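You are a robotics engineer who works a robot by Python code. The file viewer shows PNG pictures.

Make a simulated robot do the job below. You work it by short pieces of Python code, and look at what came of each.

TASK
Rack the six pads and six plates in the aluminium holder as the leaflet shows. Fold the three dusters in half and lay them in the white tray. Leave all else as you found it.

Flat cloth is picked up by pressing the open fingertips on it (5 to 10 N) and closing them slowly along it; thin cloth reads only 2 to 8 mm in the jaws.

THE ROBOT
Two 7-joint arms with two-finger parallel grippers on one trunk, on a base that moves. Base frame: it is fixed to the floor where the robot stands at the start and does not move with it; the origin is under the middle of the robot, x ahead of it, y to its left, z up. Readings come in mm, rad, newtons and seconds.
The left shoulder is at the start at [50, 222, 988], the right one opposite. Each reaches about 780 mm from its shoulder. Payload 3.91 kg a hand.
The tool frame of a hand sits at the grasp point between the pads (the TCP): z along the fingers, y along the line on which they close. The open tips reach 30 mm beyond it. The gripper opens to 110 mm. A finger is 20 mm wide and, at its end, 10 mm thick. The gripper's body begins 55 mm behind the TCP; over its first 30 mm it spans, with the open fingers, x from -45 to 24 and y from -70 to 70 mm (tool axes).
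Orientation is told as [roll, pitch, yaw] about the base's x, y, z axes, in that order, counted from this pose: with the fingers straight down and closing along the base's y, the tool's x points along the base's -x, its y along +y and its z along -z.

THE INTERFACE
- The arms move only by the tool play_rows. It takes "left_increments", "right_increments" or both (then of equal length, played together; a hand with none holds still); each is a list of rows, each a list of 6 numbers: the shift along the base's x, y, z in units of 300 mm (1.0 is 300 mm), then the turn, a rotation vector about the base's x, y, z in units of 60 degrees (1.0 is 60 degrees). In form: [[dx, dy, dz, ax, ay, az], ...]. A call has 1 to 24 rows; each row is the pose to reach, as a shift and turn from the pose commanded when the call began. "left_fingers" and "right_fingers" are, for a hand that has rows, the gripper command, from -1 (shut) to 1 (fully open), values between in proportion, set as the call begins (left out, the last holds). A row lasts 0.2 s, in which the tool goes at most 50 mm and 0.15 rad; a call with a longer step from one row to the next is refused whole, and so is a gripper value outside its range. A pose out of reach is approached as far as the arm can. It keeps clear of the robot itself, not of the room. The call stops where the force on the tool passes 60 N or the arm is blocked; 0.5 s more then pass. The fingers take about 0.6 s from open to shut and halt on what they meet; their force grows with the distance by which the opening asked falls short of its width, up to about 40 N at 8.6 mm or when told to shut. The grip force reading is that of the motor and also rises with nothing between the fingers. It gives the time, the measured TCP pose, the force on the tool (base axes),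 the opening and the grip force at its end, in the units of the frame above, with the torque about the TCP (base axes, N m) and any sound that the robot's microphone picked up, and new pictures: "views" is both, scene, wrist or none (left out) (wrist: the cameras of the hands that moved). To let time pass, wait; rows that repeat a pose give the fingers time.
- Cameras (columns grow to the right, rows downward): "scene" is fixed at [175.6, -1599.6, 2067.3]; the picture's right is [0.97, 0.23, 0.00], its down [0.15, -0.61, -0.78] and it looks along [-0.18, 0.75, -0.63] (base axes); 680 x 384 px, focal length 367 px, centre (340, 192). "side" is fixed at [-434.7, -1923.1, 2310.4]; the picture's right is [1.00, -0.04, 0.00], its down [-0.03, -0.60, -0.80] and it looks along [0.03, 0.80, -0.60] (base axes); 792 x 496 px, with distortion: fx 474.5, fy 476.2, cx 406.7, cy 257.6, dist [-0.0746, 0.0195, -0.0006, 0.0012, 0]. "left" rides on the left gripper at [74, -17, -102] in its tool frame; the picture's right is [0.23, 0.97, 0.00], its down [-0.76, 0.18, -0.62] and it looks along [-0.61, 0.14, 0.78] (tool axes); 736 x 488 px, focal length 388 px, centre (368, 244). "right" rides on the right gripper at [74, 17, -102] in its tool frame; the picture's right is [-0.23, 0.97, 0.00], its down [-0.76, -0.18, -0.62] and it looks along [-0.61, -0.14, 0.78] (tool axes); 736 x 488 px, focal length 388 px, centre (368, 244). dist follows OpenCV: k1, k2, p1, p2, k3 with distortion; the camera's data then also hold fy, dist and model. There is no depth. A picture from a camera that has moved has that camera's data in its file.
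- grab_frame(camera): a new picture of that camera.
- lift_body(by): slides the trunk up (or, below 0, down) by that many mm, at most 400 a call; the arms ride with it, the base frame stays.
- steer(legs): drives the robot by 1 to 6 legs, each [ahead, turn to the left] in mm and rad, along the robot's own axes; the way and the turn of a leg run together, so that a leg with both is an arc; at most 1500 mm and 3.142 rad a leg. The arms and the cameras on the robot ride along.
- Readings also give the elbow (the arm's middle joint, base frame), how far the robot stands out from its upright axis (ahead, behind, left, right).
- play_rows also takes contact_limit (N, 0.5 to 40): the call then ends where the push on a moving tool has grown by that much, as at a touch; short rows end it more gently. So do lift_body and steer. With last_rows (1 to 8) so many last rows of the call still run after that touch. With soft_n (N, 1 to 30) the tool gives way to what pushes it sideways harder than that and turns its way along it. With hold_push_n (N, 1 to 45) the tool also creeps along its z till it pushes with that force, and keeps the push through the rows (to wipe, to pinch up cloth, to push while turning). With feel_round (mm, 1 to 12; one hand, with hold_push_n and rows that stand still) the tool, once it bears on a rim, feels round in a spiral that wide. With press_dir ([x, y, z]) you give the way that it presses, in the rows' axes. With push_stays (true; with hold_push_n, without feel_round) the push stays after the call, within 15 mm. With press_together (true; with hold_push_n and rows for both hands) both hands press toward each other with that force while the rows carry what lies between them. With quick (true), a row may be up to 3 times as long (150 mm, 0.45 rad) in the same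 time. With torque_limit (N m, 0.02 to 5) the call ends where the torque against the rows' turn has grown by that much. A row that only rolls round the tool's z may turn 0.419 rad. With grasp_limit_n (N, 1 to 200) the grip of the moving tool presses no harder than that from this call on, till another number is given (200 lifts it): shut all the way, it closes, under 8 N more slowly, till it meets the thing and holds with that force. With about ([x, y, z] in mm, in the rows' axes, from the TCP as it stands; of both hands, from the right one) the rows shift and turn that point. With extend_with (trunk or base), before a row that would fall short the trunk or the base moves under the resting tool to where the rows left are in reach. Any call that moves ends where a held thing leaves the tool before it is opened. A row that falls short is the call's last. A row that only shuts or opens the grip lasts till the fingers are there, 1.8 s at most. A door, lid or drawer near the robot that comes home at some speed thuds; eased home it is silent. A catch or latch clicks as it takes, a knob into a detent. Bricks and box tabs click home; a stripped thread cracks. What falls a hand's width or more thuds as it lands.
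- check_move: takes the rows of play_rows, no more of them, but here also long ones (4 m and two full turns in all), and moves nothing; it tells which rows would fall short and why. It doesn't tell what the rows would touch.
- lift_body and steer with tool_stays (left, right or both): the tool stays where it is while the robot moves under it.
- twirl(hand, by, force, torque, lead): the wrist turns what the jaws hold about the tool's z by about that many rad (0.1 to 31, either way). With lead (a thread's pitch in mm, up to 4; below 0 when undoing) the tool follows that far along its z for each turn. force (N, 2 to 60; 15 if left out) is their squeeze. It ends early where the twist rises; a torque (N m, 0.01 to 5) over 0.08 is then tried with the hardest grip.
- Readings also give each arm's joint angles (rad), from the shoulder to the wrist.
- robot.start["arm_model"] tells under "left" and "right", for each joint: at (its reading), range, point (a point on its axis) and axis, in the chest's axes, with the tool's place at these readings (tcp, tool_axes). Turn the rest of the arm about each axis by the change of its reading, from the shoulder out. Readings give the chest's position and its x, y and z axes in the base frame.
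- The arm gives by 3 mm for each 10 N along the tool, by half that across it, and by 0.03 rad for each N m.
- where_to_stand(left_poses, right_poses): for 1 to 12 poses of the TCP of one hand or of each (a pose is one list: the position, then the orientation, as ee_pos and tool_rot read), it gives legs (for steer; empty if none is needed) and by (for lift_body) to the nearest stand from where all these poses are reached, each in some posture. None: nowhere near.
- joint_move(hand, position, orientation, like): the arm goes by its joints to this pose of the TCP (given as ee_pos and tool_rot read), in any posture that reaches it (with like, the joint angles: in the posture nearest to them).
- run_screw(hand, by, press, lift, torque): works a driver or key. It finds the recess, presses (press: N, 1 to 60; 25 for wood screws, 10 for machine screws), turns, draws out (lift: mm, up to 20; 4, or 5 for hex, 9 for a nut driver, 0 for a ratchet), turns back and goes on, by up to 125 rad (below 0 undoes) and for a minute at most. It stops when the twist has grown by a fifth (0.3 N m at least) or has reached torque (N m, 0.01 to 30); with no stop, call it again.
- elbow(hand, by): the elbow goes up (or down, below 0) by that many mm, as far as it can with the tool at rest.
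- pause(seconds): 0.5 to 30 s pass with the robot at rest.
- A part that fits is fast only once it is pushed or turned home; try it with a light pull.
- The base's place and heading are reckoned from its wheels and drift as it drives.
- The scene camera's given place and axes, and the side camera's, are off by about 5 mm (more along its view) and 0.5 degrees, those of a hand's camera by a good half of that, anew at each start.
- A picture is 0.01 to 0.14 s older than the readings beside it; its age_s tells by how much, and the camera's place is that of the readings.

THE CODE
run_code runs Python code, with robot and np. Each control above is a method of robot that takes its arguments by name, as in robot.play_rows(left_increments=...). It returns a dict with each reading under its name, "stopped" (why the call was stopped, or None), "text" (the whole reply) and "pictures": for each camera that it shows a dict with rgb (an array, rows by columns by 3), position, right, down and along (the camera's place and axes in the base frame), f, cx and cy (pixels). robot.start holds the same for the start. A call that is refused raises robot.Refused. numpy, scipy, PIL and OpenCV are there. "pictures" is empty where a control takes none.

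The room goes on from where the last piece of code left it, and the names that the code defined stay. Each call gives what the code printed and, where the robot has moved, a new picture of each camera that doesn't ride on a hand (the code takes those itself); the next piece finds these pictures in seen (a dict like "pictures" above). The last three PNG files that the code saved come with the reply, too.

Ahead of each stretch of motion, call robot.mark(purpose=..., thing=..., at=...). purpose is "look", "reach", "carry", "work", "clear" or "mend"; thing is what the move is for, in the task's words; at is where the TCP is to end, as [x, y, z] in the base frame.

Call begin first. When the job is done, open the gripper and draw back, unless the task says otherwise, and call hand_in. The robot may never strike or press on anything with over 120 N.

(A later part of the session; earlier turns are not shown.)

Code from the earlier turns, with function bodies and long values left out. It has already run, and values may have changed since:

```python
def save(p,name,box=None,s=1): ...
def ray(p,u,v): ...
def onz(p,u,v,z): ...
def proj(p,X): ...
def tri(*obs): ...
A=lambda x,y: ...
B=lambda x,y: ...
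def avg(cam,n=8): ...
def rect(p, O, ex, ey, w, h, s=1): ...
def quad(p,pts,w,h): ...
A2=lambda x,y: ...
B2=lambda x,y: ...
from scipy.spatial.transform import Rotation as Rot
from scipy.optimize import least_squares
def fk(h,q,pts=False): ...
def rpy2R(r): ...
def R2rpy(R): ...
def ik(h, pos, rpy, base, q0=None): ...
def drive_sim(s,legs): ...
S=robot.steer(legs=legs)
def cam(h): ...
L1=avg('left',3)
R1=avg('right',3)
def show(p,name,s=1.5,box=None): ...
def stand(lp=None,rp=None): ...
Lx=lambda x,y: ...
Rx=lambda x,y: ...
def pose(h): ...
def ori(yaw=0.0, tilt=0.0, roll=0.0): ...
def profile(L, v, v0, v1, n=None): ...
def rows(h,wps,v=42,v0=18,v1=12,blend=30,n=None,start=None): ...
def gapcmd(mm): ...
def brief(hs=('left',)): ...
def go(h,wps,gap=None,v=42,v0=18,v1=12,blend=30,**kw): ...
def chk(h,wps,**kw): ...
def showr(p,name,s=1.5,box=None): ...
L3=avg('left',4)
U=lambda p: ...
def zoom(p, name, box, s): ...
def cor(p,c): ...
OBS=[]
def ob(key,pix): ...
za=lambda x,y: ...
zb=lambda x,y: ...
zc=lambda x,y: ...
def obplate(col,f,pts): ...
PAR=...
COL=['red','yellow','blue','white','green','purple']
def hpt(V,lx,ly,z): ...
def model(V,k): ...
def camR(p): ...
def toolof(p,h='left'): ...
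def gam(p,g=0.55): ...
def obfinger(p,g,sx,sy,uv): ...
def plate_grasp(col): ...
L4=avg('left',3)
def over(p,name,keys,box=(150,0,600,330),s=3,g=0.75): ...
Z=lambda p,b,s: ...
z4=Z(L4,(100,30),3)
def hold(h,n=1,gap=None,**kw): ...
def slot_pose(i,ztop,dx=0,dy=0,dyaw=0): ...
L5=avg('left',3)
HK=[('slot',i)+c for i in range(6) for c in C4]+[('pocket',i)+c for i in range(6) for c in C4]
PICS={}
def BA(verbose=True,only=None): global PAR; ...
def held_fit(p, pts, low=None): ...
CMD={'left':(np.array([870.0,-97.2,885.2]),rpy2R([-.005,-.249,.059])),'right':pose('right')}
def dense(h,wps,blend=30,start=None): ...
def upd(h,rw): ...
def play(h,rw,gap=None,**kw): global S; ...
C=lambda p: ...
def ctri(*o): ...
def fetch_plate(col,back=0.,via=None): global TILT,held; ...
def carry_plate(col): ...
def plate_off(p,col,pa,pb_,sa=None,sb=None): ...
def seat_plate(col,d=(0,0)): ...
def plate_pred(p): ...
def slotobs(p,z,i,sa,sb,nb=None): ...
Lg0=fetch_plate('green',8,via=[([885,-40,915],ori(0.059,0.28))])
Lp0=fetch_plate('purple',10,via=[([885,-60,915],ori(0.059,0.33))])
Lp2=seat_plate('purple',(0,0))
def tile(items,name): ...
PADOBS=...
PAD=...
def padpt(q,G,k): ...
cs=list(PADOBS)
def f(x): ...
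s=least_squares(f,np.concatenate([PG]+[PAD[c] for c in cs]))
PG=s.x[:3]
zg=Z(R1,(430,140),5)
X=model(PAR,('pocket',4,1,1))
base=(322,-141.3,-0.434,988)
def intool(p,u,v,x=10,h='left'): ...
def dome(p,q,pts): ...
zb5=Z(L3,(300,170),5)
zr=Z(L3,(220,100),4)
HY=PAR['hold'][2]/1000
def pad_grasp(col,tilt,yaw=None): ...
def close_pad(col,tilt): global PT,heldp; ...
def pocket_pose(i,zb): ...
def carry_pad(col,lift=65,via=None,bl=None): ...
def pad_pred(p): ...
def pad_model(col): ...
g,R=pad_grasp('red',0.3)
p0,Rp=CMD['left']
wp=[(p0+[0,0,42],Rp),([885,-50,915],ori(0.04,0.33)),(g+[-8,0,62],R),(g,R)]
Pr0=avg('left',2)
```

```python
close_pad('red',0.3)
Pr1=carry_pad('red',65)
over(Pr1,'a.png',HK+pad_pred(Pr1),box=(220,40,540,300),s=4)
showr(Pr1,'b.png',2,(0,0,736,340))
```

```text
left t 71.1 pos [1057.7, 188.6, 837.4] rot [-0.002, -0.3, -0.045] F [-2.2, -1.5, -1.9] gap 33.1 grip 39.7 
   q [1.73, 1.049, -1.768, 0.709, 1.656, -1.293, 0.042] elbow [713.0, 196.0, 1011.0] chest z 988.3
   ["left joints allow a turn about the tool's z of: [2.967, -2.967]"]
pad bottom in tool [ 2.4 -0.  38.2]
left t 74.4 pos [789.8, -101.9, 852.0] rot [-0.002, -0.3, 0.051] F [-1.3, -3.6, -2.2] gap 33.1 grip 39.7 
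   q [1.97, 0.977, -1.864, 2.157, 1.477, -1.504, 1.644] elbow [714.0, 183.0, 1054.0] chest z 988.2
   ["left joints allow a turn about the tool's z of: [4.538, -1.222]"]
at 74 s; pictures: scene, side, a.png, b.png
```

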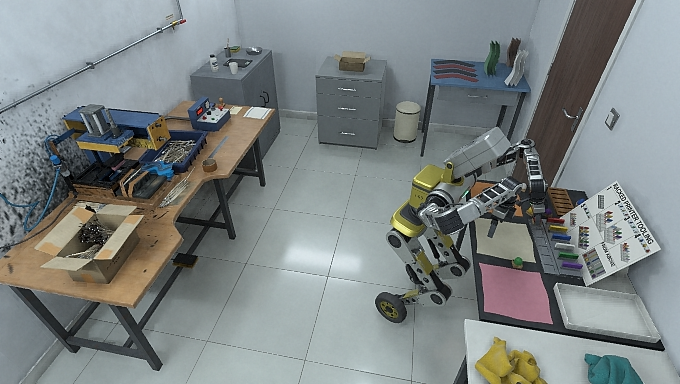

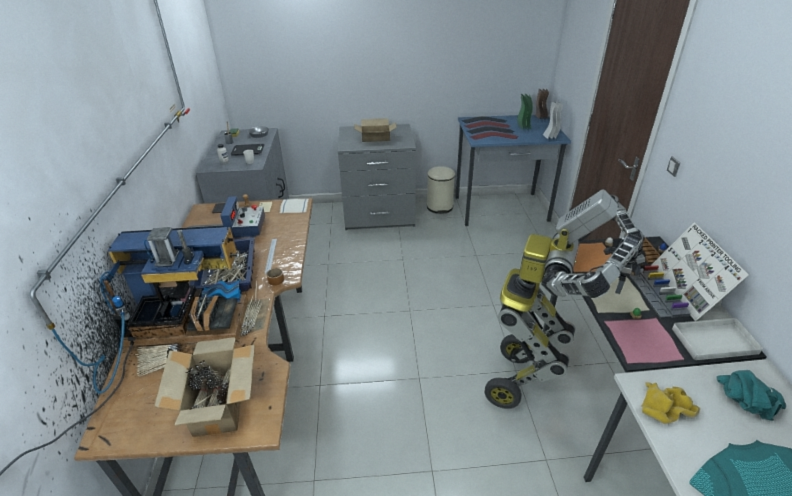

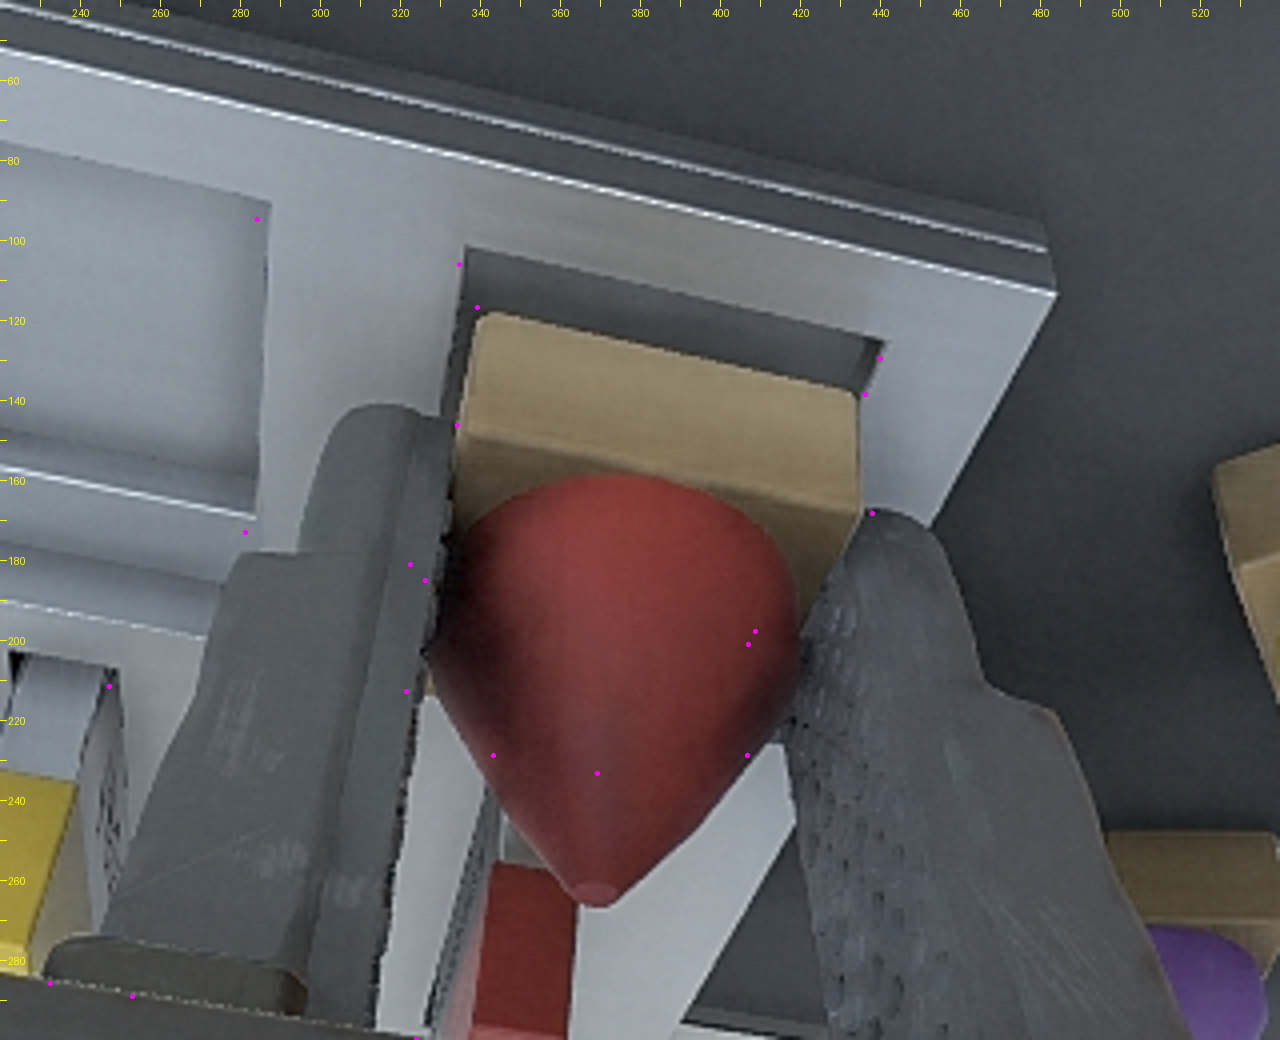

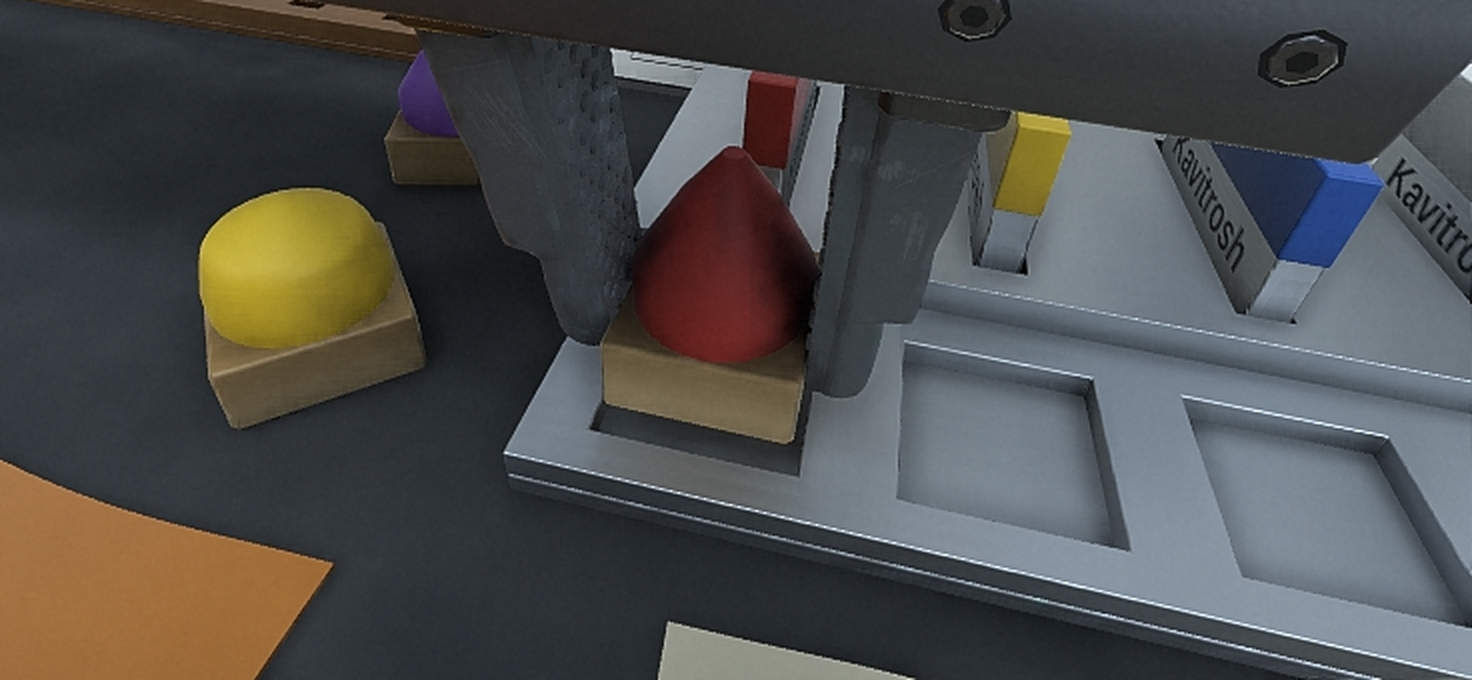

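```python
def hshift(p,obs,sz=3):
    cp=C(p)
    f=lambda x:np.r_[np.concatenate([proj(cp,model(PAR,k)+x)[0]-uv[1:] for k,uv in obs]),x[2]/sz]
    s=least_squares(f,np.zeros(3));print('holder shift',s.x,'res',np.abs(s.fun).max().round(2));return s.x
zq=Z(Pr1,(220,40),4);ub=lambda x,y:(Pr1,736-x/2,340-y/2)
o=[(('pocket',0,-1,-1),zq(465,245)),(('pocket',0,-1,1),zq(886,341)),(('pocket',1,-1,1),zq(271,202)),(('pocket',1,1,1),zq(256,519)),(('pocket',1,-1,-1),ub(1130,549)),(('pocket',1,1,-1),ub(1093,377)),(('pocket',2,-1,1),ub(1243,577)),(('pocket',2,1,1),ub(1182,396)),(('pocket',2,1,-1),ub(1389,436)),(('slot',1,-1,1),zq(119,668)),(('slot',2,-1,-1),ub(1296,322))]
sh=hshift(Pr1,o)
Pr1b=avg('left',2);print(np.abs(Pr1b['rgb'].astype(int)-Pr1['rgb']).mean(),Pr1['position'],Pr1b['position'],Pr1b['along']-Pr1['along'])
for k,uv in o: ob(k,uv)
BA(False);print(PAR['hold'],PAR['cam'],PAR['n%d'%id(Pr1)])
sh=hshift(Pr1,o)
t,R=toolof(Pr1);print('pad bottom',t+R@heldp,'pocket',model(PAR,('pocket',0,0,0))+sh)
print('pad near bottom edge',[onz(C(Pr1),*zq(*a)[1:],(t+R@heldp)[2]) for a in ((480,310),(858,391))])
```

```text
holder shift [-0.2  0.5 -2.3] res 1.0
1.1762916889403658 [ 689.8 -123.7  927.3] [ 689.8 -123.7  927.3] [0. 0. 0.]
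rms px 0.63 worst [(('plate', 'purple', -1, 1, 0), 2.2), (('plate', 'blue', -1, -1, 0), 2.1), (('plate', 'green', -1, -1, 0), 1.8), (('plate', 'white', -1, 1, 0), 1.7), (('plate', 'white', -1, -1, 0), 1.6)]
[877.5 -97.2  57.7 818.4  56.   77.4  12.3 -78.2 810.2  38.6] [-3.5  1.3  5.1  1.1 -0.9  3.4] [-0.4  1.4 -0.9 -1.  -1.2  0.1]
holder shift [-0.1  0.4 -2. ] res 0.81
pad bottom [ 798.7 -101.6  814.8] pocket [ 799.4 -101.3  808.2]
pad near bottom edge [array([ 782.2, -119.7,  814.8]), array([780.1, -85.7, 814.8])]
at 74 s; pictures: none, as the robot has not moved
```

```python
def seat_pad(col,sh):
    i=COL.index(col);pm,Rm=pose('left');pb=pm+Rm@heldp;pk=model(PAR,('pocket',i,0,0))+sh
    d=pk-pb;print('to pocket',d);assert np.abs(d[:2]).max()<3
    p0,R=CMD['left']
    go('left',[(p0+[d[0],d[1],min(d[2]+2.5,-1)],R),(p0+[d[0],d[1],d[2]-5.5],R)],v=4,v0=4,v1=3,blend=1.5,contact_limit=7)
    pm,Rm=pose('left');dep=pk[2]-(pm+Rm@heldp)[2];print('depth in pocket',dep);assert dep>3
    robot.mark(purpose='clear',thing='the %s pad'%col,at=(CMD['left'][0]+[0,0,55]).tolist())
    hold('left',1,gap=39.5)
    return cam('left')
Pr2=seat_pad('red',sh)
over(Pr2,'a.png',HK+pad_model('yellow'),box=(200,0,736,330),s=3)
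```

```text
to pocket [ 0.6  0.2 -6.6]
left t 75.5 pos [791.1, -101.8, 842.5] rot [0.0, -0.304, 0.051] F [-0.6, -0.9, 0.5] gap 33.1 grip 39.5 
   q [1.948, 0.979, -1.874, 2.159, 1.447, -1.487, 1.649] elbow [715.0, 182.0, 1050.0] chest z 988.3
   ["left joints allow a turn about the tool's z of: [4.538, -1.222]"]
depth in pocket 2.894753175111532
Traceback (most recent call last):
  File "code36", line 11, in <module>
    Pr2=seat_pad('red',sh)
  File "code36", line 7, in seat_pad
    pm,Rm=pose('left');dep=pk[2]-(pm+Rm@heldp)[2];print('depth in pocket',dep);assert dep>3
                                                                                      ^^^^^
AssertionError
at 75 s; pictures: scene, side
```

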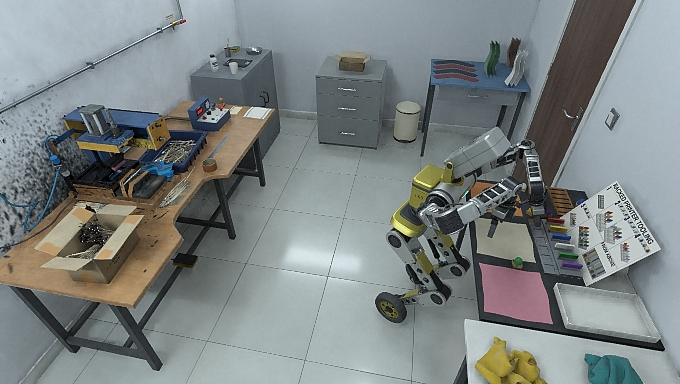

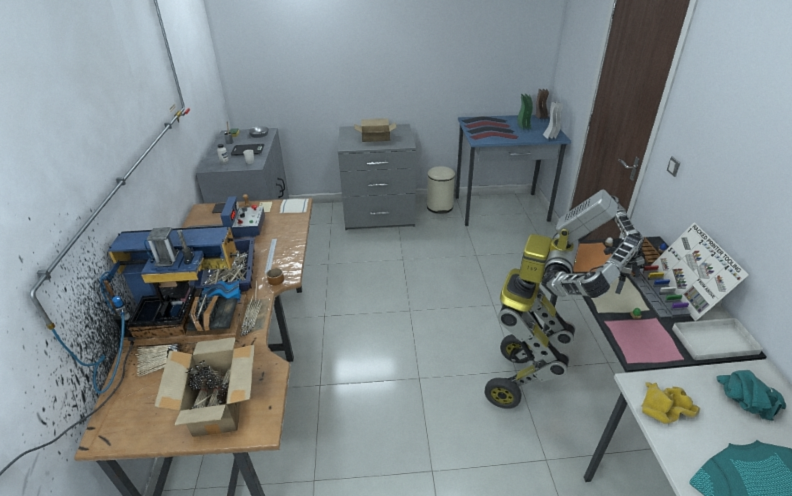

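```python
Pr2=avg('left',2);print(CMD['left'][0])
over(Pr2,'a.png',HK+pad_pred(Pr2),box=(220,40,540,300),s=4)
```

```text
[ 791.  -102.2  840.9]
at 75 s; pictures: a.png
```

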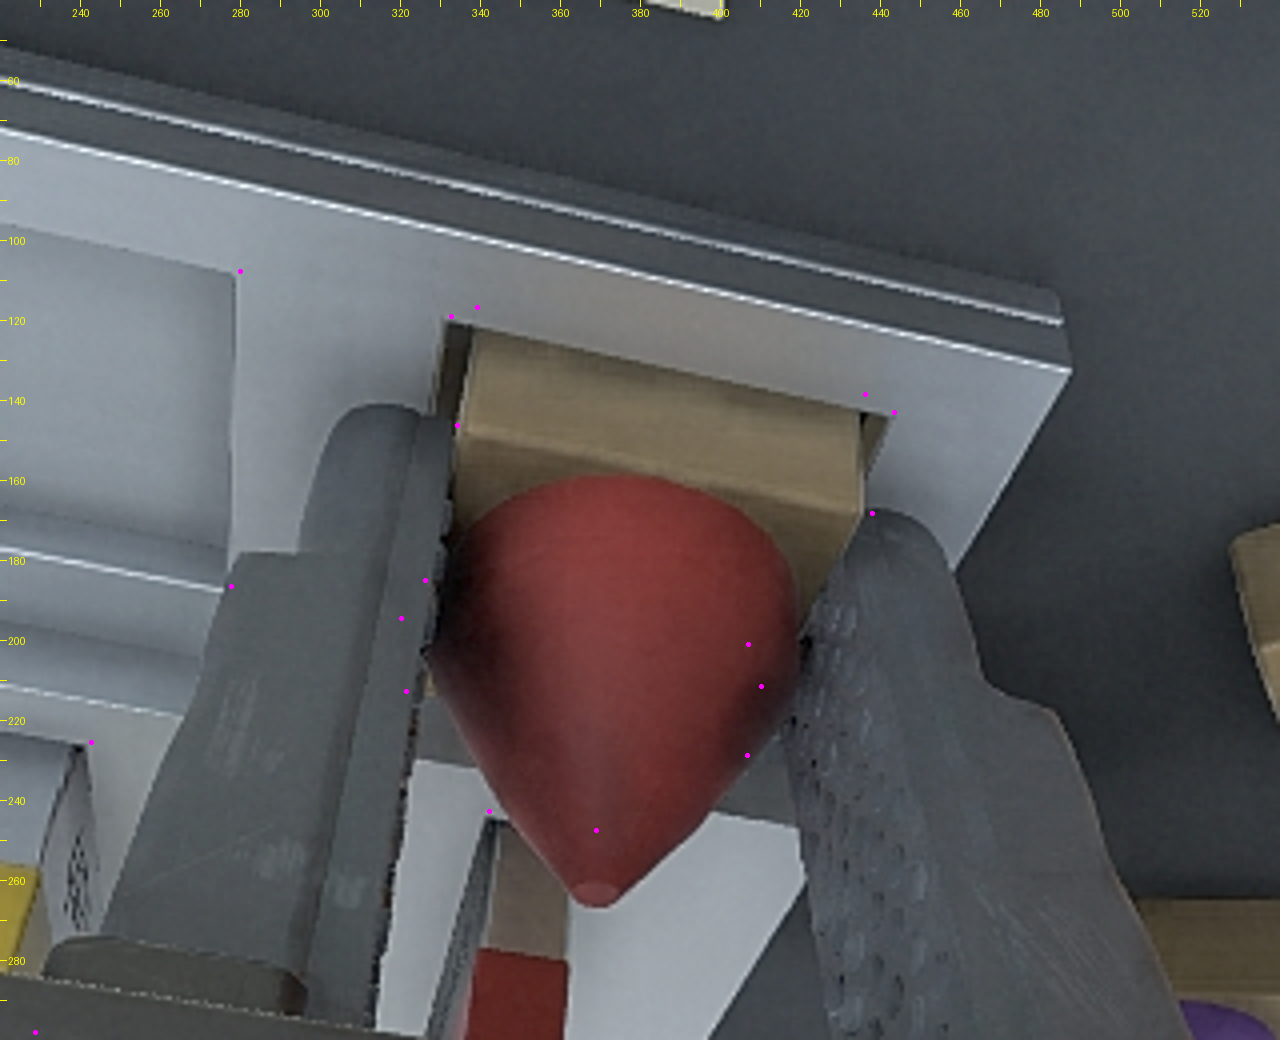

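```python
OBS[:]=[o for o in OBS if o[1] is not Pr1];PICS.pop(id(Pr1));PAR.pop('n%d'%id(Pr1))
zq=Z(Pr2,(220,40),4)
for k,uv in [(('pocket',0,-1,-1),zq(445,319)),(('pocket',0,-1,1),zq(893,417)),(('pocket',1,-1,1),zq(236,274)),(('slot',0,-1,-1),zq(488,817))]: ob(k,uv)
BA(False);print(PAR['hold'])
robot.mark(purpose='clear',thing='the red pad',at=(CMD['left'][0]+[0,0,55]).tolist())
hold('left',1,gap=39.5)
Pr3=cam('left')
def reach_pad(col,tilt,yaw=None,up=52,via=None,bl=None,over_=55):
    g,R=pad_grasp(col,tilt,yaw);p0,Rp=CMD['left']
    wp=[(p0+[0,0,up],Rp)]+(via or [])+[(g+[0,0,over_],R),(g,R)]
    rw=np.array(rows('left',wp,v0=12,v1=8,blend=bl or 20));print(robot.check_move(left_increments=rw.tolist())['text'])
    robot.mark(purpose='reach',thing='the %s pad'%col,at=g.tolist())
    go('left',wp,gap=GAPIN,v0=12,v1=8,blend=bl or 20);assert not S['stopped']
    return avg('left',2)
GAPIN=48
Py0=reach_pad('yellow',0.15,PAD['yellow'][2]+np.pi/2)
over(Pr3,'a.png',HK,box=(220,40,540,300),s=2)
over(Py0,'b.png',pad_model('yellow'),box=(220,40,540,300),s=3)
```

```text
rms px 0.62 worst [(('plate', 'purple', -1, 1, 0), 2.2), (('plate', 'blue', -1, -1, 0), 2.1), (('plate', 'green', -1, -1, 0), 1.8), (('plate', 'white', -1, 1, 0), 1.7), (('plate', 'white', -1, -1, 0), 1.6)]
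[877.2 -97.4  58.1 819.   56.   77.2  12.3 -78.  810.7  38.6]
left t 76.4 pos [791.2, -101.7, 842.5] rot [0.0, -0.302, 0.051] F [-0.2, -0.9, -1.7] gap 39.1 grip 0.2 
   q [1.948, 0.979, -1.874, 2.157, 1.45, -1.487, 1.649] elbow [715.0, 182.0, 1050.0] chest z 988.2
   ["left joints allow a turn about the tool's z of: [4.538, -1.222]"]
every row is in reach
left t 79.1 pos [787.1, -19.1, 836.4] rot [-0.002, -0.15, 0.808] F [-0.7, -2.9, -1.9] gap 48.3 grip 0.1 
   q [1.969, 1.201, -1.895, 2.129, 1.59, -1.618, 2.142] elbow [681.0, 236.0, 1031.0] chest z 988.1
   ["left joints allow a turn about the tool's z of: [5.061, -0.873]"]
at 79 s; pictures: scene, side, a.png, b.png
```

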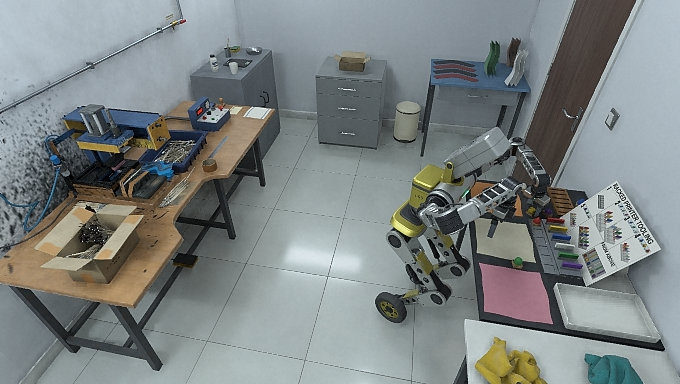

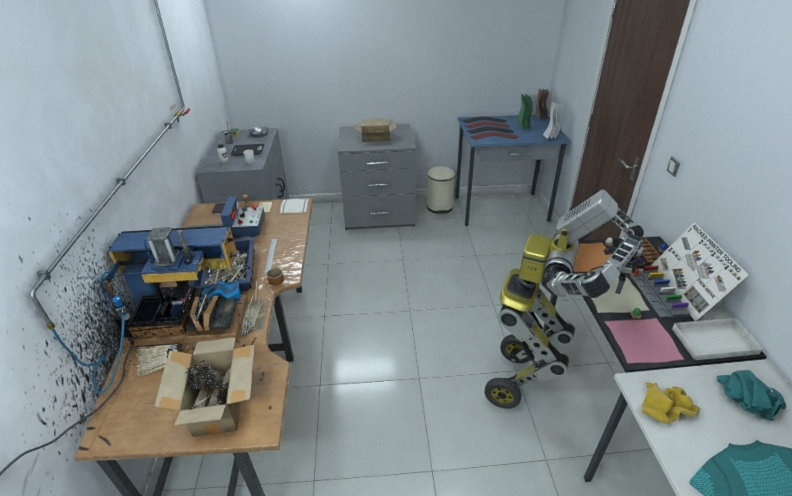

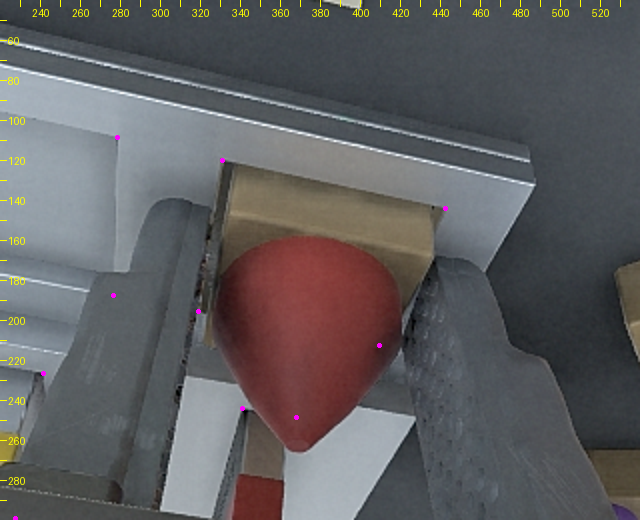

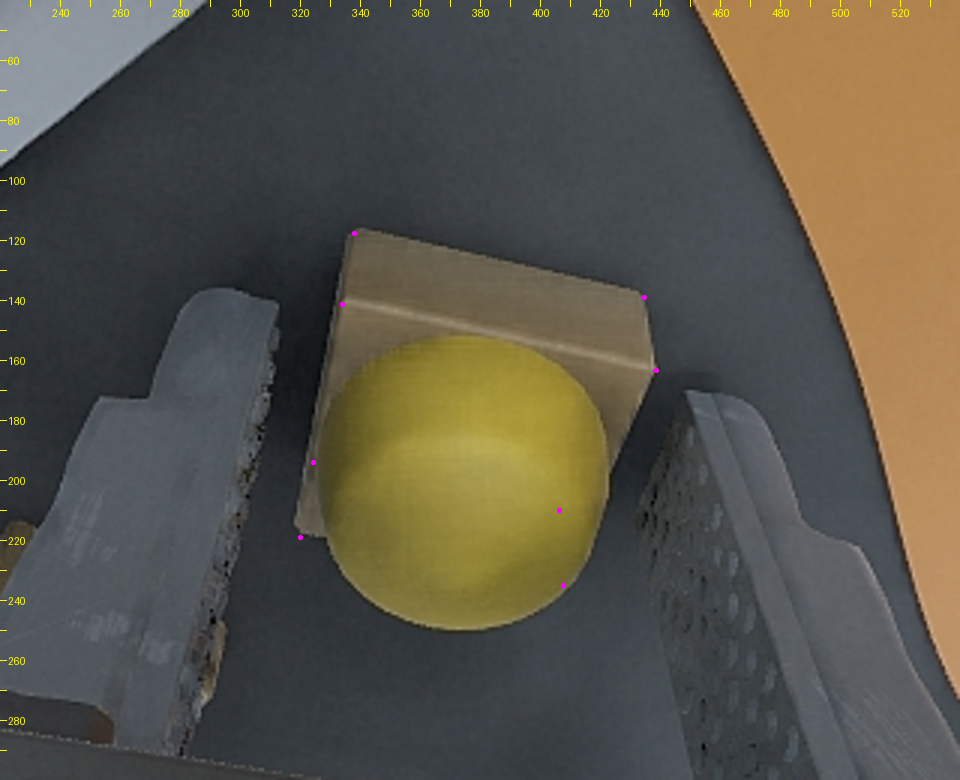

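```python
GAPIN=46
close_pad('yellow',0.15)
Py1=carry_pad('yellow',62)
over(Py1,'a.png',HK+pad_pred(Py1),box=(200,40,600,300),s=3)
```

```text
left t 79.8 pos [787.2, -19.3, 836.2] rot [-0.002, -0.15, 0.808] F [-1.1, -2.3, -0.5] gap 33.1 grip 39.7 
   q [1.969, 1.203, -1.894, 2.129, 1.588, -1.618, 2.143] elbow [681.0, 236.0, 1031.0] chest z 988.1
   ["left joints allow a turn about the tool's z of: [5.061, -0.873]"]
pad bottom in tool [ 0.7 -0.  36.3]
left t 82.7 pos [797.6, -158.0, 851.3] rot [0.0, -0.148, 0.052] F [-0.9, -1.0, -0.9] gap 33.1 grip 39.9 
   q [1.909, 0.778, -1.817, 1.909, 1.646, -1.491, 1.59] elbow [737.0, 127.0, 1058.0] chest z 988.2
   ["left joints allow a turn about the tool's z of: [4.538, -1.396]"]
at 83 s; pictures: scene, side, a.png
```

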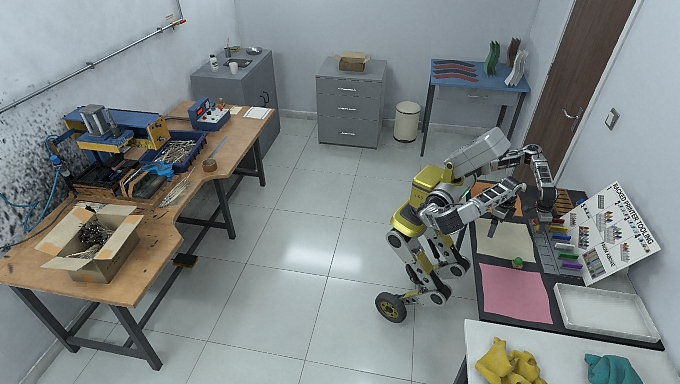

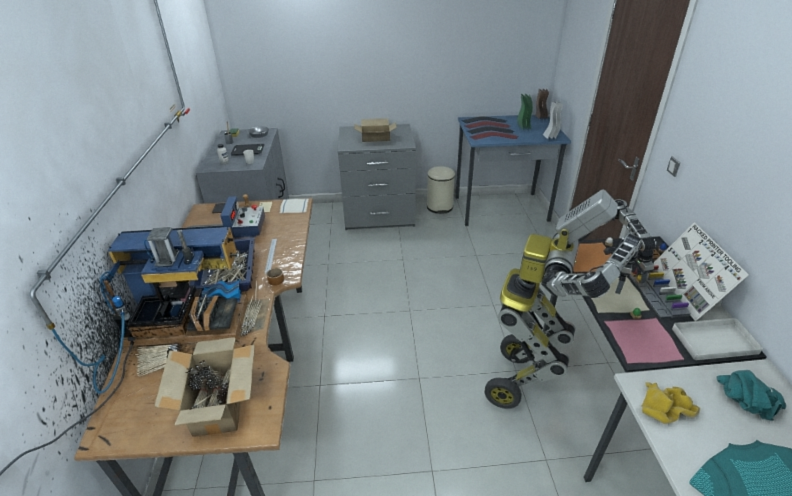

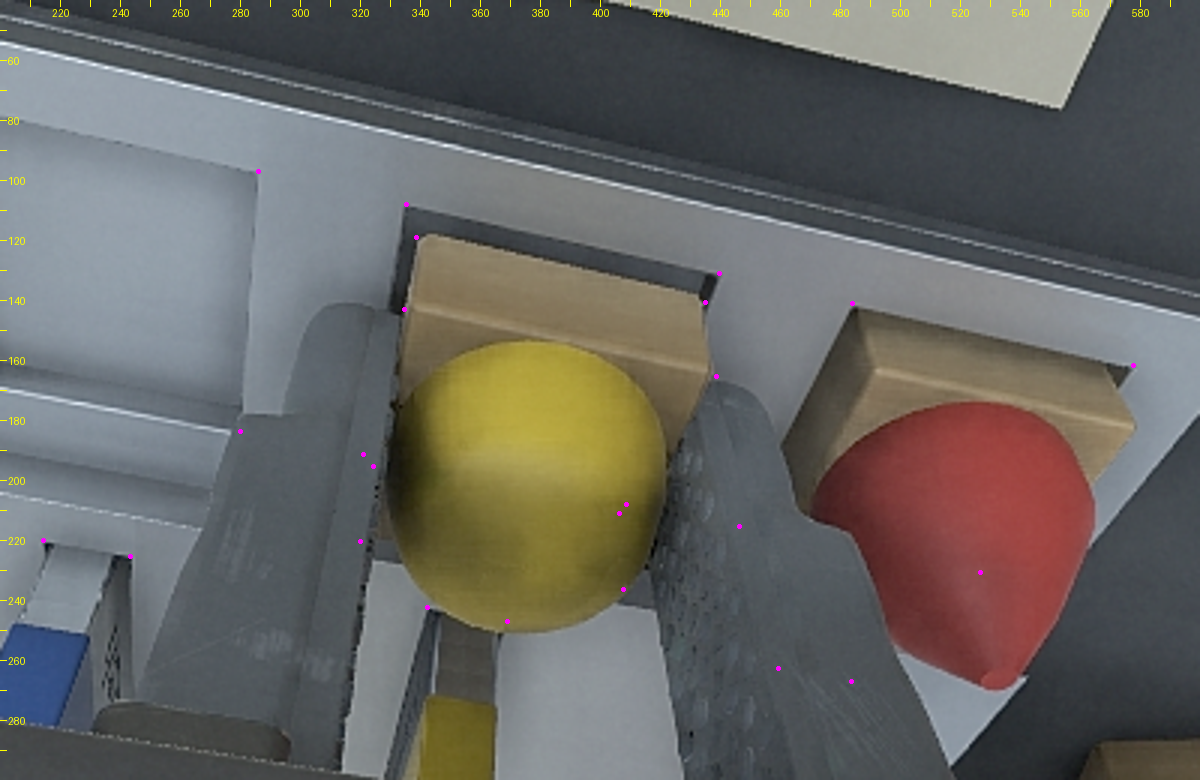

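```python
Py2=seat_pad('yellow',np.array([0.5,0,0.3]))
Pb0=reach_pad('blue',0.27,up=56,via=[([850,-50,912],ori(-0.05,0.2))],bl=[20,50,22],over_=62)
close_pad('blue',0.27)
Pb1=carry_pad('blue',68,via=[([880,-20,906],ori(-0.1,0.27))],bl=[22,60,20])
over(Py2,'a.png',HK,box=(200,40,600,300),s=2)
over(Pb0,'b.png',pad_model('blue'),box=(220,40,540,300),s=2)
over(Pb1,'c.png',HK+pad_pred(Pb1),box=(200,40,600,300),s=3)
```

```text
to pocket [ 0.8 -0.1 -4.2]
left t 83.6 pos [798.6, -158.0, 842.0] rot [0.0, -0.148, 0.054] F [-0.1, -2.1, 0.1] gap 33.1 grip 40.2 
   q [1.89, 0.778, -1.826, 1.911, 1.627, -1.475, 1.595] elbow [738.0, 126.0, 1054.0] chest z 988.2
   ["left joints allow a turn about the tool's z of: [4.538, -1.396]"]
depth in pocket 5.07363610451057
left t 84.2 pos [798.5, -158.4, 842.0] rot [0.0, -0.15, 0.054] F [-1.2, -3.7, 0.5] gap 39.1 grip 0.1 
   q [1.89, 0.777, -1.826, 1.911, 1.625, -1.475, 1.595] elbow [738.0, 126.0, 1054.0] chest z 988.2
   ["left joints allow a turn about the tool's z of: [4.538, -1.396]"]
every row is in reach
left t 87.6 pos [1037.4, 108.8, 836.6] rot [0.0, -0.274, -0.328] F [-1.4, -1.4, -1.4] gap 46.0 grip 0.0 
   q [1.772, 1.065, -1.805, 0.974, 1.684, -1.302, 0.003] elbow [710.0, 200.0, 1016.0] chest z 988.0
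   ["left joints allow a turn about the tool's z of: [2.967, -2.967]"]
left t 88.6 pos [1037.4, 108.9, 836.8] rot [-0.002, -0.274, -0.328] F [-0.6, -0.5, -2.2] gap 33.1 grip 39.8 
   q [1.772, 1.065, -1.805, 0.974, 1.682, -1.304, 0.003] elbow [710.0, 201.0, 1016.0] chest z 988.1
   ["left joints allow a turn about the tool's z of: [2.967, -2.967]"]
pad bottom in tool [ 2.  -0.3 37.5]
left t 92.2 pos [797.5, -214.4, 851.5] rot [0.002, -0.272, 0.052] F [-0.4, -1.9, -2.1] gap 33.1 grip 39.9 
   q [1.883, 0.585, -1.799, 1.836, 1.538, -1.494, 1.719] elbow [747.0, 70.0, 1063.0] chest z 988.2
   ["left joints allow a turn about the tool's z of: [4.712, -1.222]"]
at 92 s; pictures: scene, side, a.png, b.png, c.png
```

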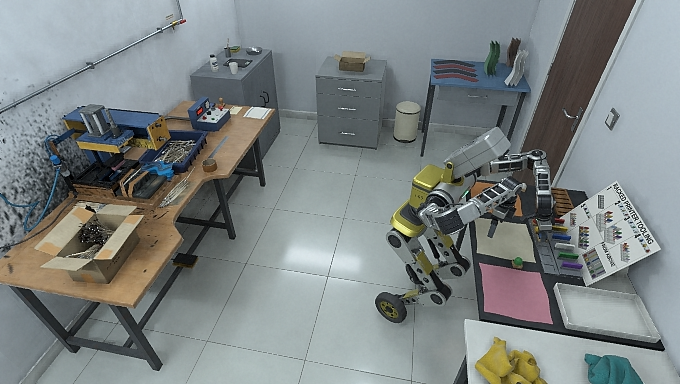

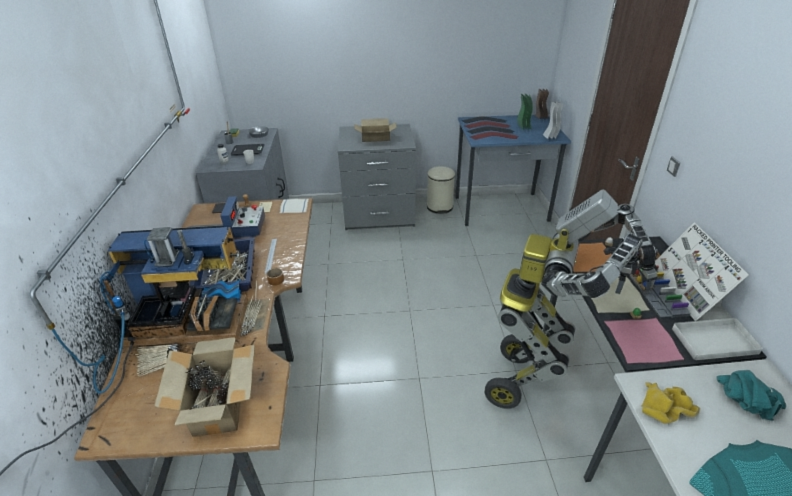

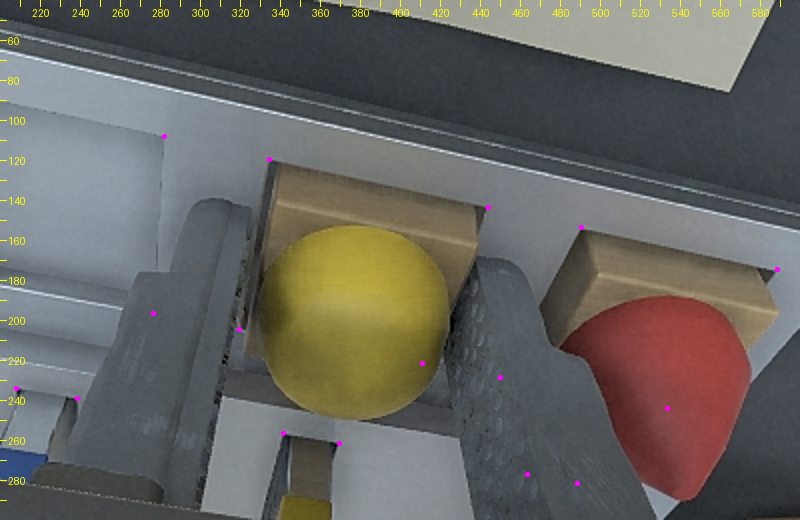

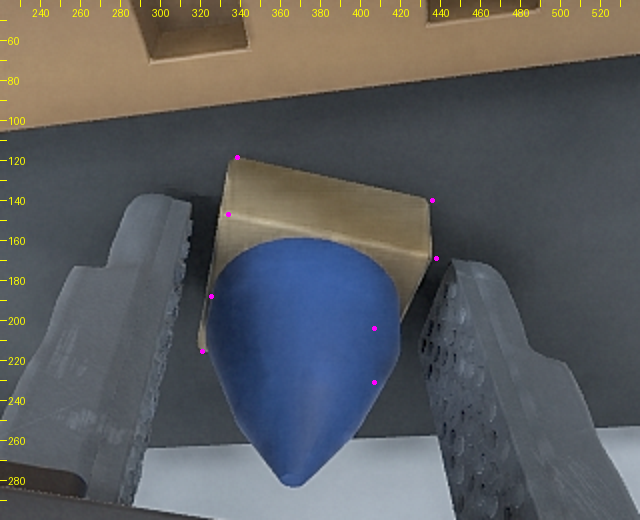

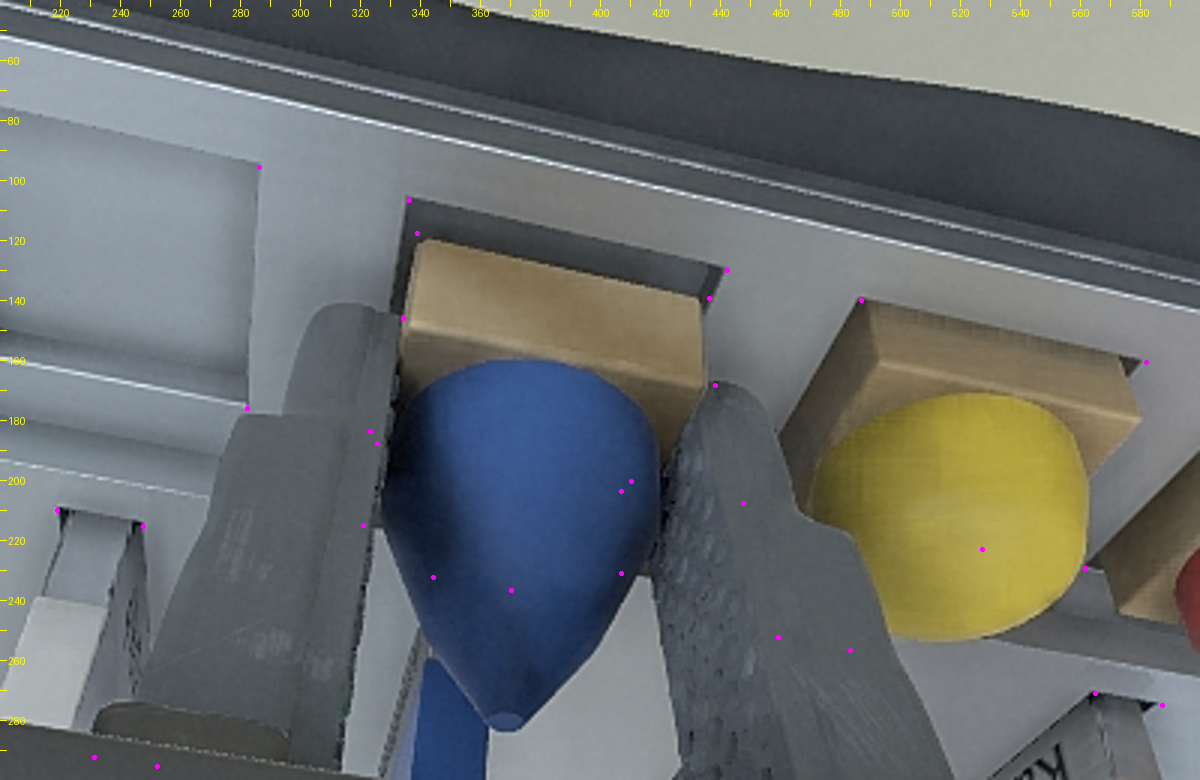

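```python
Pb2=seat_pad('blue',np.array([0,0,0.3]))
p0,Rp=CMD['left'];R=ori(0.0,0.2)
wp=[(p0+[0,0,60],Rp),([768,181,893],R)]
chk('left',wp,v0=12,v1=8,blend=22)
robot.mark(purpose='reach',thing='the white pad',at=[772,181,836])
go('left',wp,gap=46,v0=12,v1=8,blend=22)
Pw0=avg('left',2)
over(Pb2,'a.png',HK,box=(200,40,600,300),s=2)
over(Pw0,'b.png',[],box=(250,0,550,220),s=5)
```

```text
to pocket [ 0.3  0.2 -3.8]
left t 93.1 pos [797.6, -214.2, 842.5] rot [0.004, -0.272, 0.052] F [0.4, -0.5, -0.5] gap 33.1 grip 39.9 
   q [1.866, 0.585, -1.808, 1.841, 1.518, -1.482, 1.728] elbow [749.0, 69.0, 1059.0] chest z 988.2
   ["left joints allow a turn about the tool's z of: [4.712, -1.222]"]
depth in pocket 5.18057099782277
left t 93.7 pos [797.6, -214.2, 842.5] rot [0.004, -0.272, 0.052] F [0.0, -0.4, 0.0] gap 39.1 grip 0.2 
   q [1.866, 0.585, -1.808, 1.841, 1.518, -1.48, 1.728] elbow [749.0, 69.0, 1059.0] chest z 988.2
   ["left joints allow a turn about the tool's z of: [4.712, -1.222]"]
14 rows: every row is in reach
left t 96.9 pos [767.5, 181.1, 892.5] rot [0.0, -0.203, -0.003] F [0.7, -1.7, -0.5] gap 46.2 grip 0.1 
   q [2.046, 1.906, -1.583, 2.135, 1.548, -1.862, 0.637] elbow [517.0, 330.0, 951.0] chest z 987.3
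   ["left joints allow a turn about the tool's z of: [3.491, -2.269]"]
at 97 s; pictures: scene, side, a.png, b.png
```

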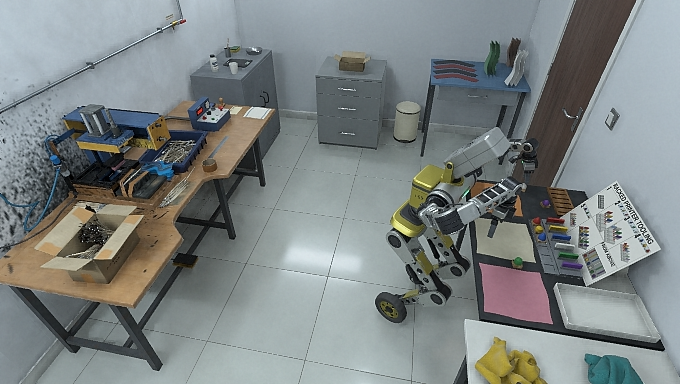

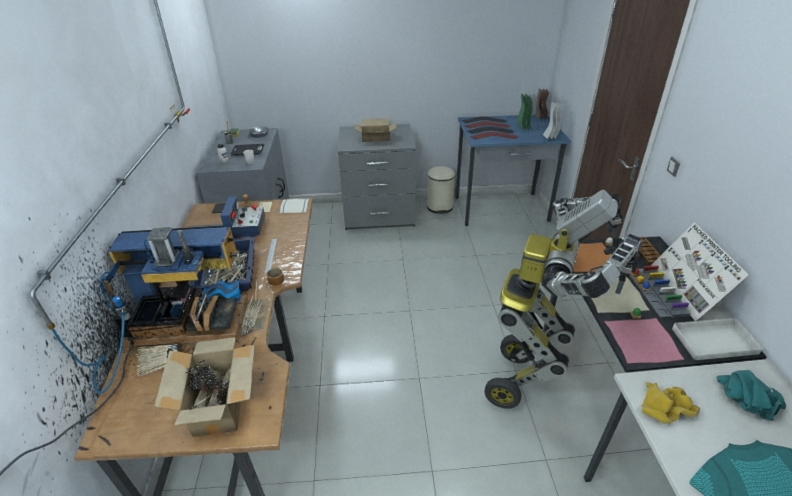

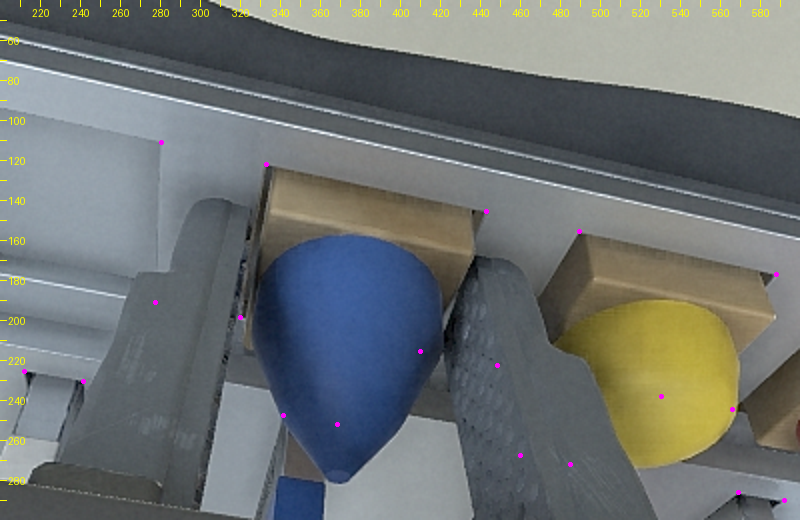

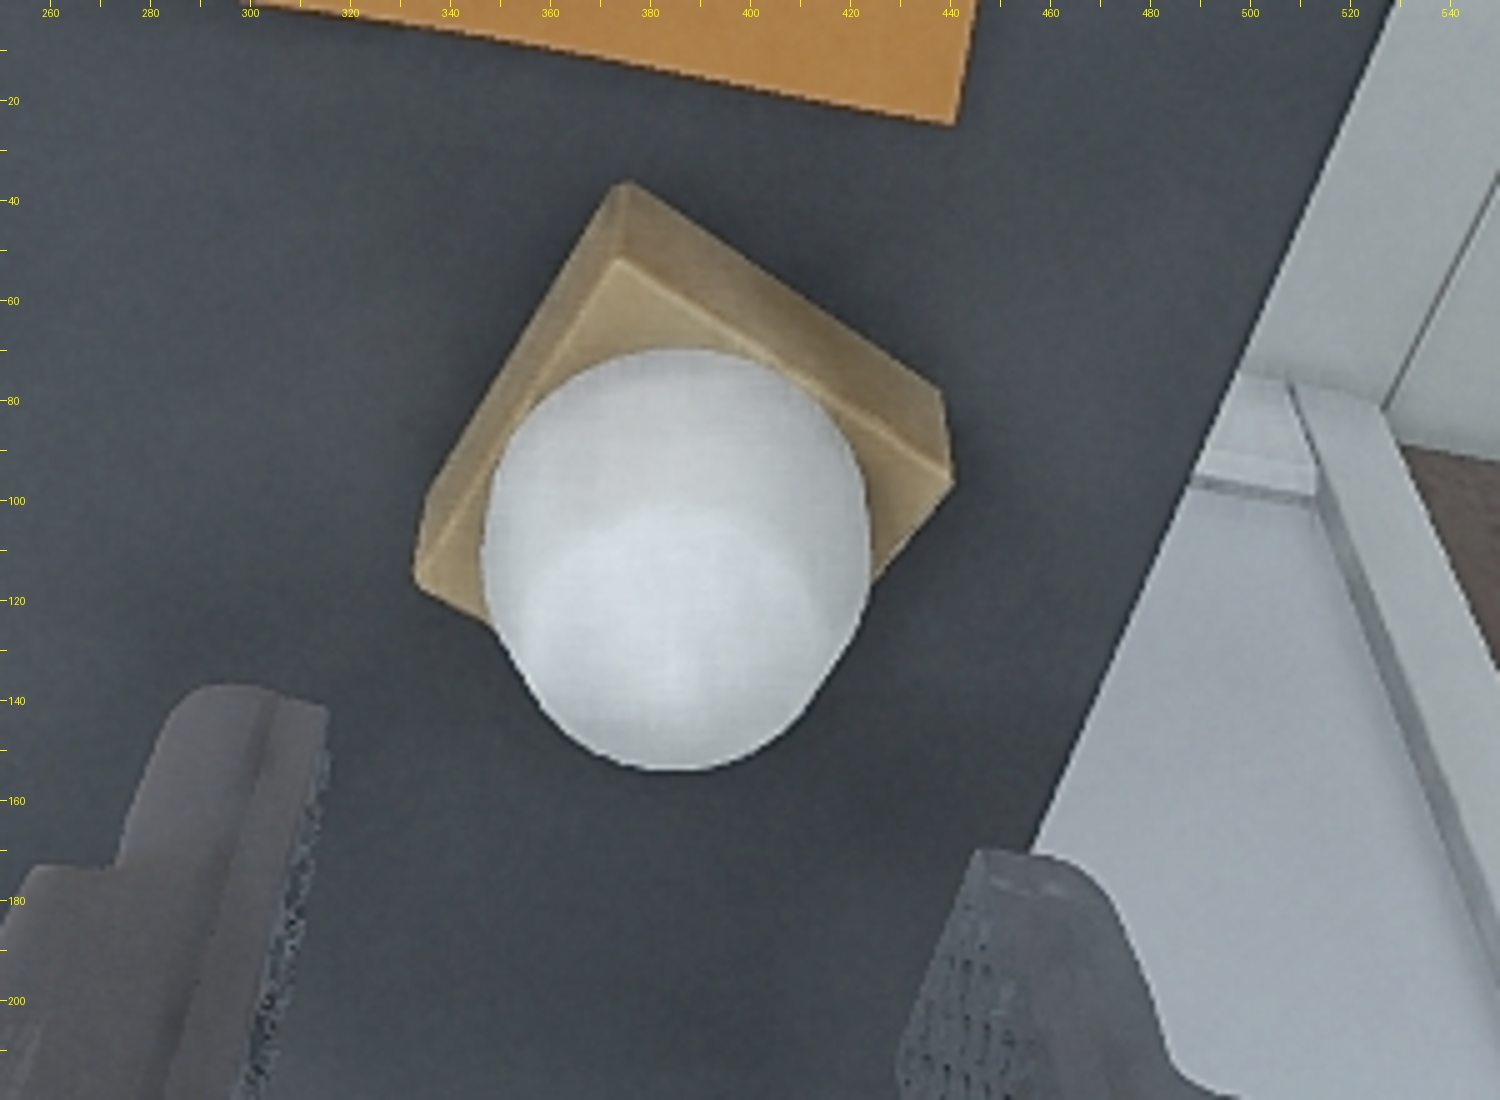

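```python
def fitpad(obs,q0):
    f=lambda q:np.concatenate([proj(C(o[0]),padpt(q,PG,k))[0]-o[1:] for k,o in obs])
    s=least_squares(f,q0);print(np.round(s.x,3).tolist(),np.abs(s.fun).max().round(2));return s.x
zw=Z(Pw0,(250,0),5)
PAD['white']=fitpad([((-1,-1,0),zw(625,178)),((-1,-1,1),zw(619,260)),((-1,1,0),zw(942,390)),((-1,1,1),zw(956,482)),((1,-1,1),zw(411,582)),((1,-1,0),zw(425,497))],[777,181,-.4])
g,R=pad_grasp('white',0.2)
wp=[(g+[0,0,32],R),(g,R)]
chk('left',wp,v=25,v0=15,v1=7,blend=8)
go('left',wp,v=25,v0=15,v1=7,blend=8);assert not S['stopped']
Pw1=close_pad('white',0.2)
Pw2=carry_pad('white',68)
over(Pw1,'b.png',pad_model('white'),box=(220,40,540,300),s=2)
over(Pw2,'c.png',HK+pad_pred(Pw2),box=(200,40,600,300),s=3)
```

```text
[770.95, 183.268, -0.34] 1.37
8 rows: every row is in reach
left t 98.8 pos [765.6, 185.2, 837.1] rot [0.0, -0.202, -0.34] F [-1.9, -2.0, -1.8] gap 46.2 grip 0.1 
   q [1.908, 2.007, -1.667, 2.149, 1.52, -1.627, 0.234] elbow [485.0, 334.0, 951.0] chest z 988.7
   ["left joints allow a turn about the tool's z of: [3.142, -2.793]"]
left t 99.4 pos [765.6, 185.3, 836.9] rot [0.0, -0.202, -0.34] F [-1.1, -2.1, -2.1] gap 33.1 grip 40.2 
   q [1.908, 2.007, -1.669, 2.149, 1.518, -1.625, 0.232] elbow [485.0, 334.0, 951.0] chest z 988.7
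   ["left joints allow a turn about the tool's z of: [3.142, -2.793]"]
pad bottom in tool [ 1.8 -0.1 37.1]
left t 103.2 pos [802.9, -270.0, 851.5] rot [0.0, -0.204, 0.051] F [-0.3, -1.2, -0.8] gap 33.1 grip 40.3 
   q [1.772, 0.415, -1.679, 1.593, 1.55, -1.557, 1.653] elbow [753.0, 17.0, 1043.0] chest z 988.9
   ["left joints allow a turn about the tool's z of: [4.538, -1.222]"]
at 103 s; pictures: scene, side, b.png, c.png
```

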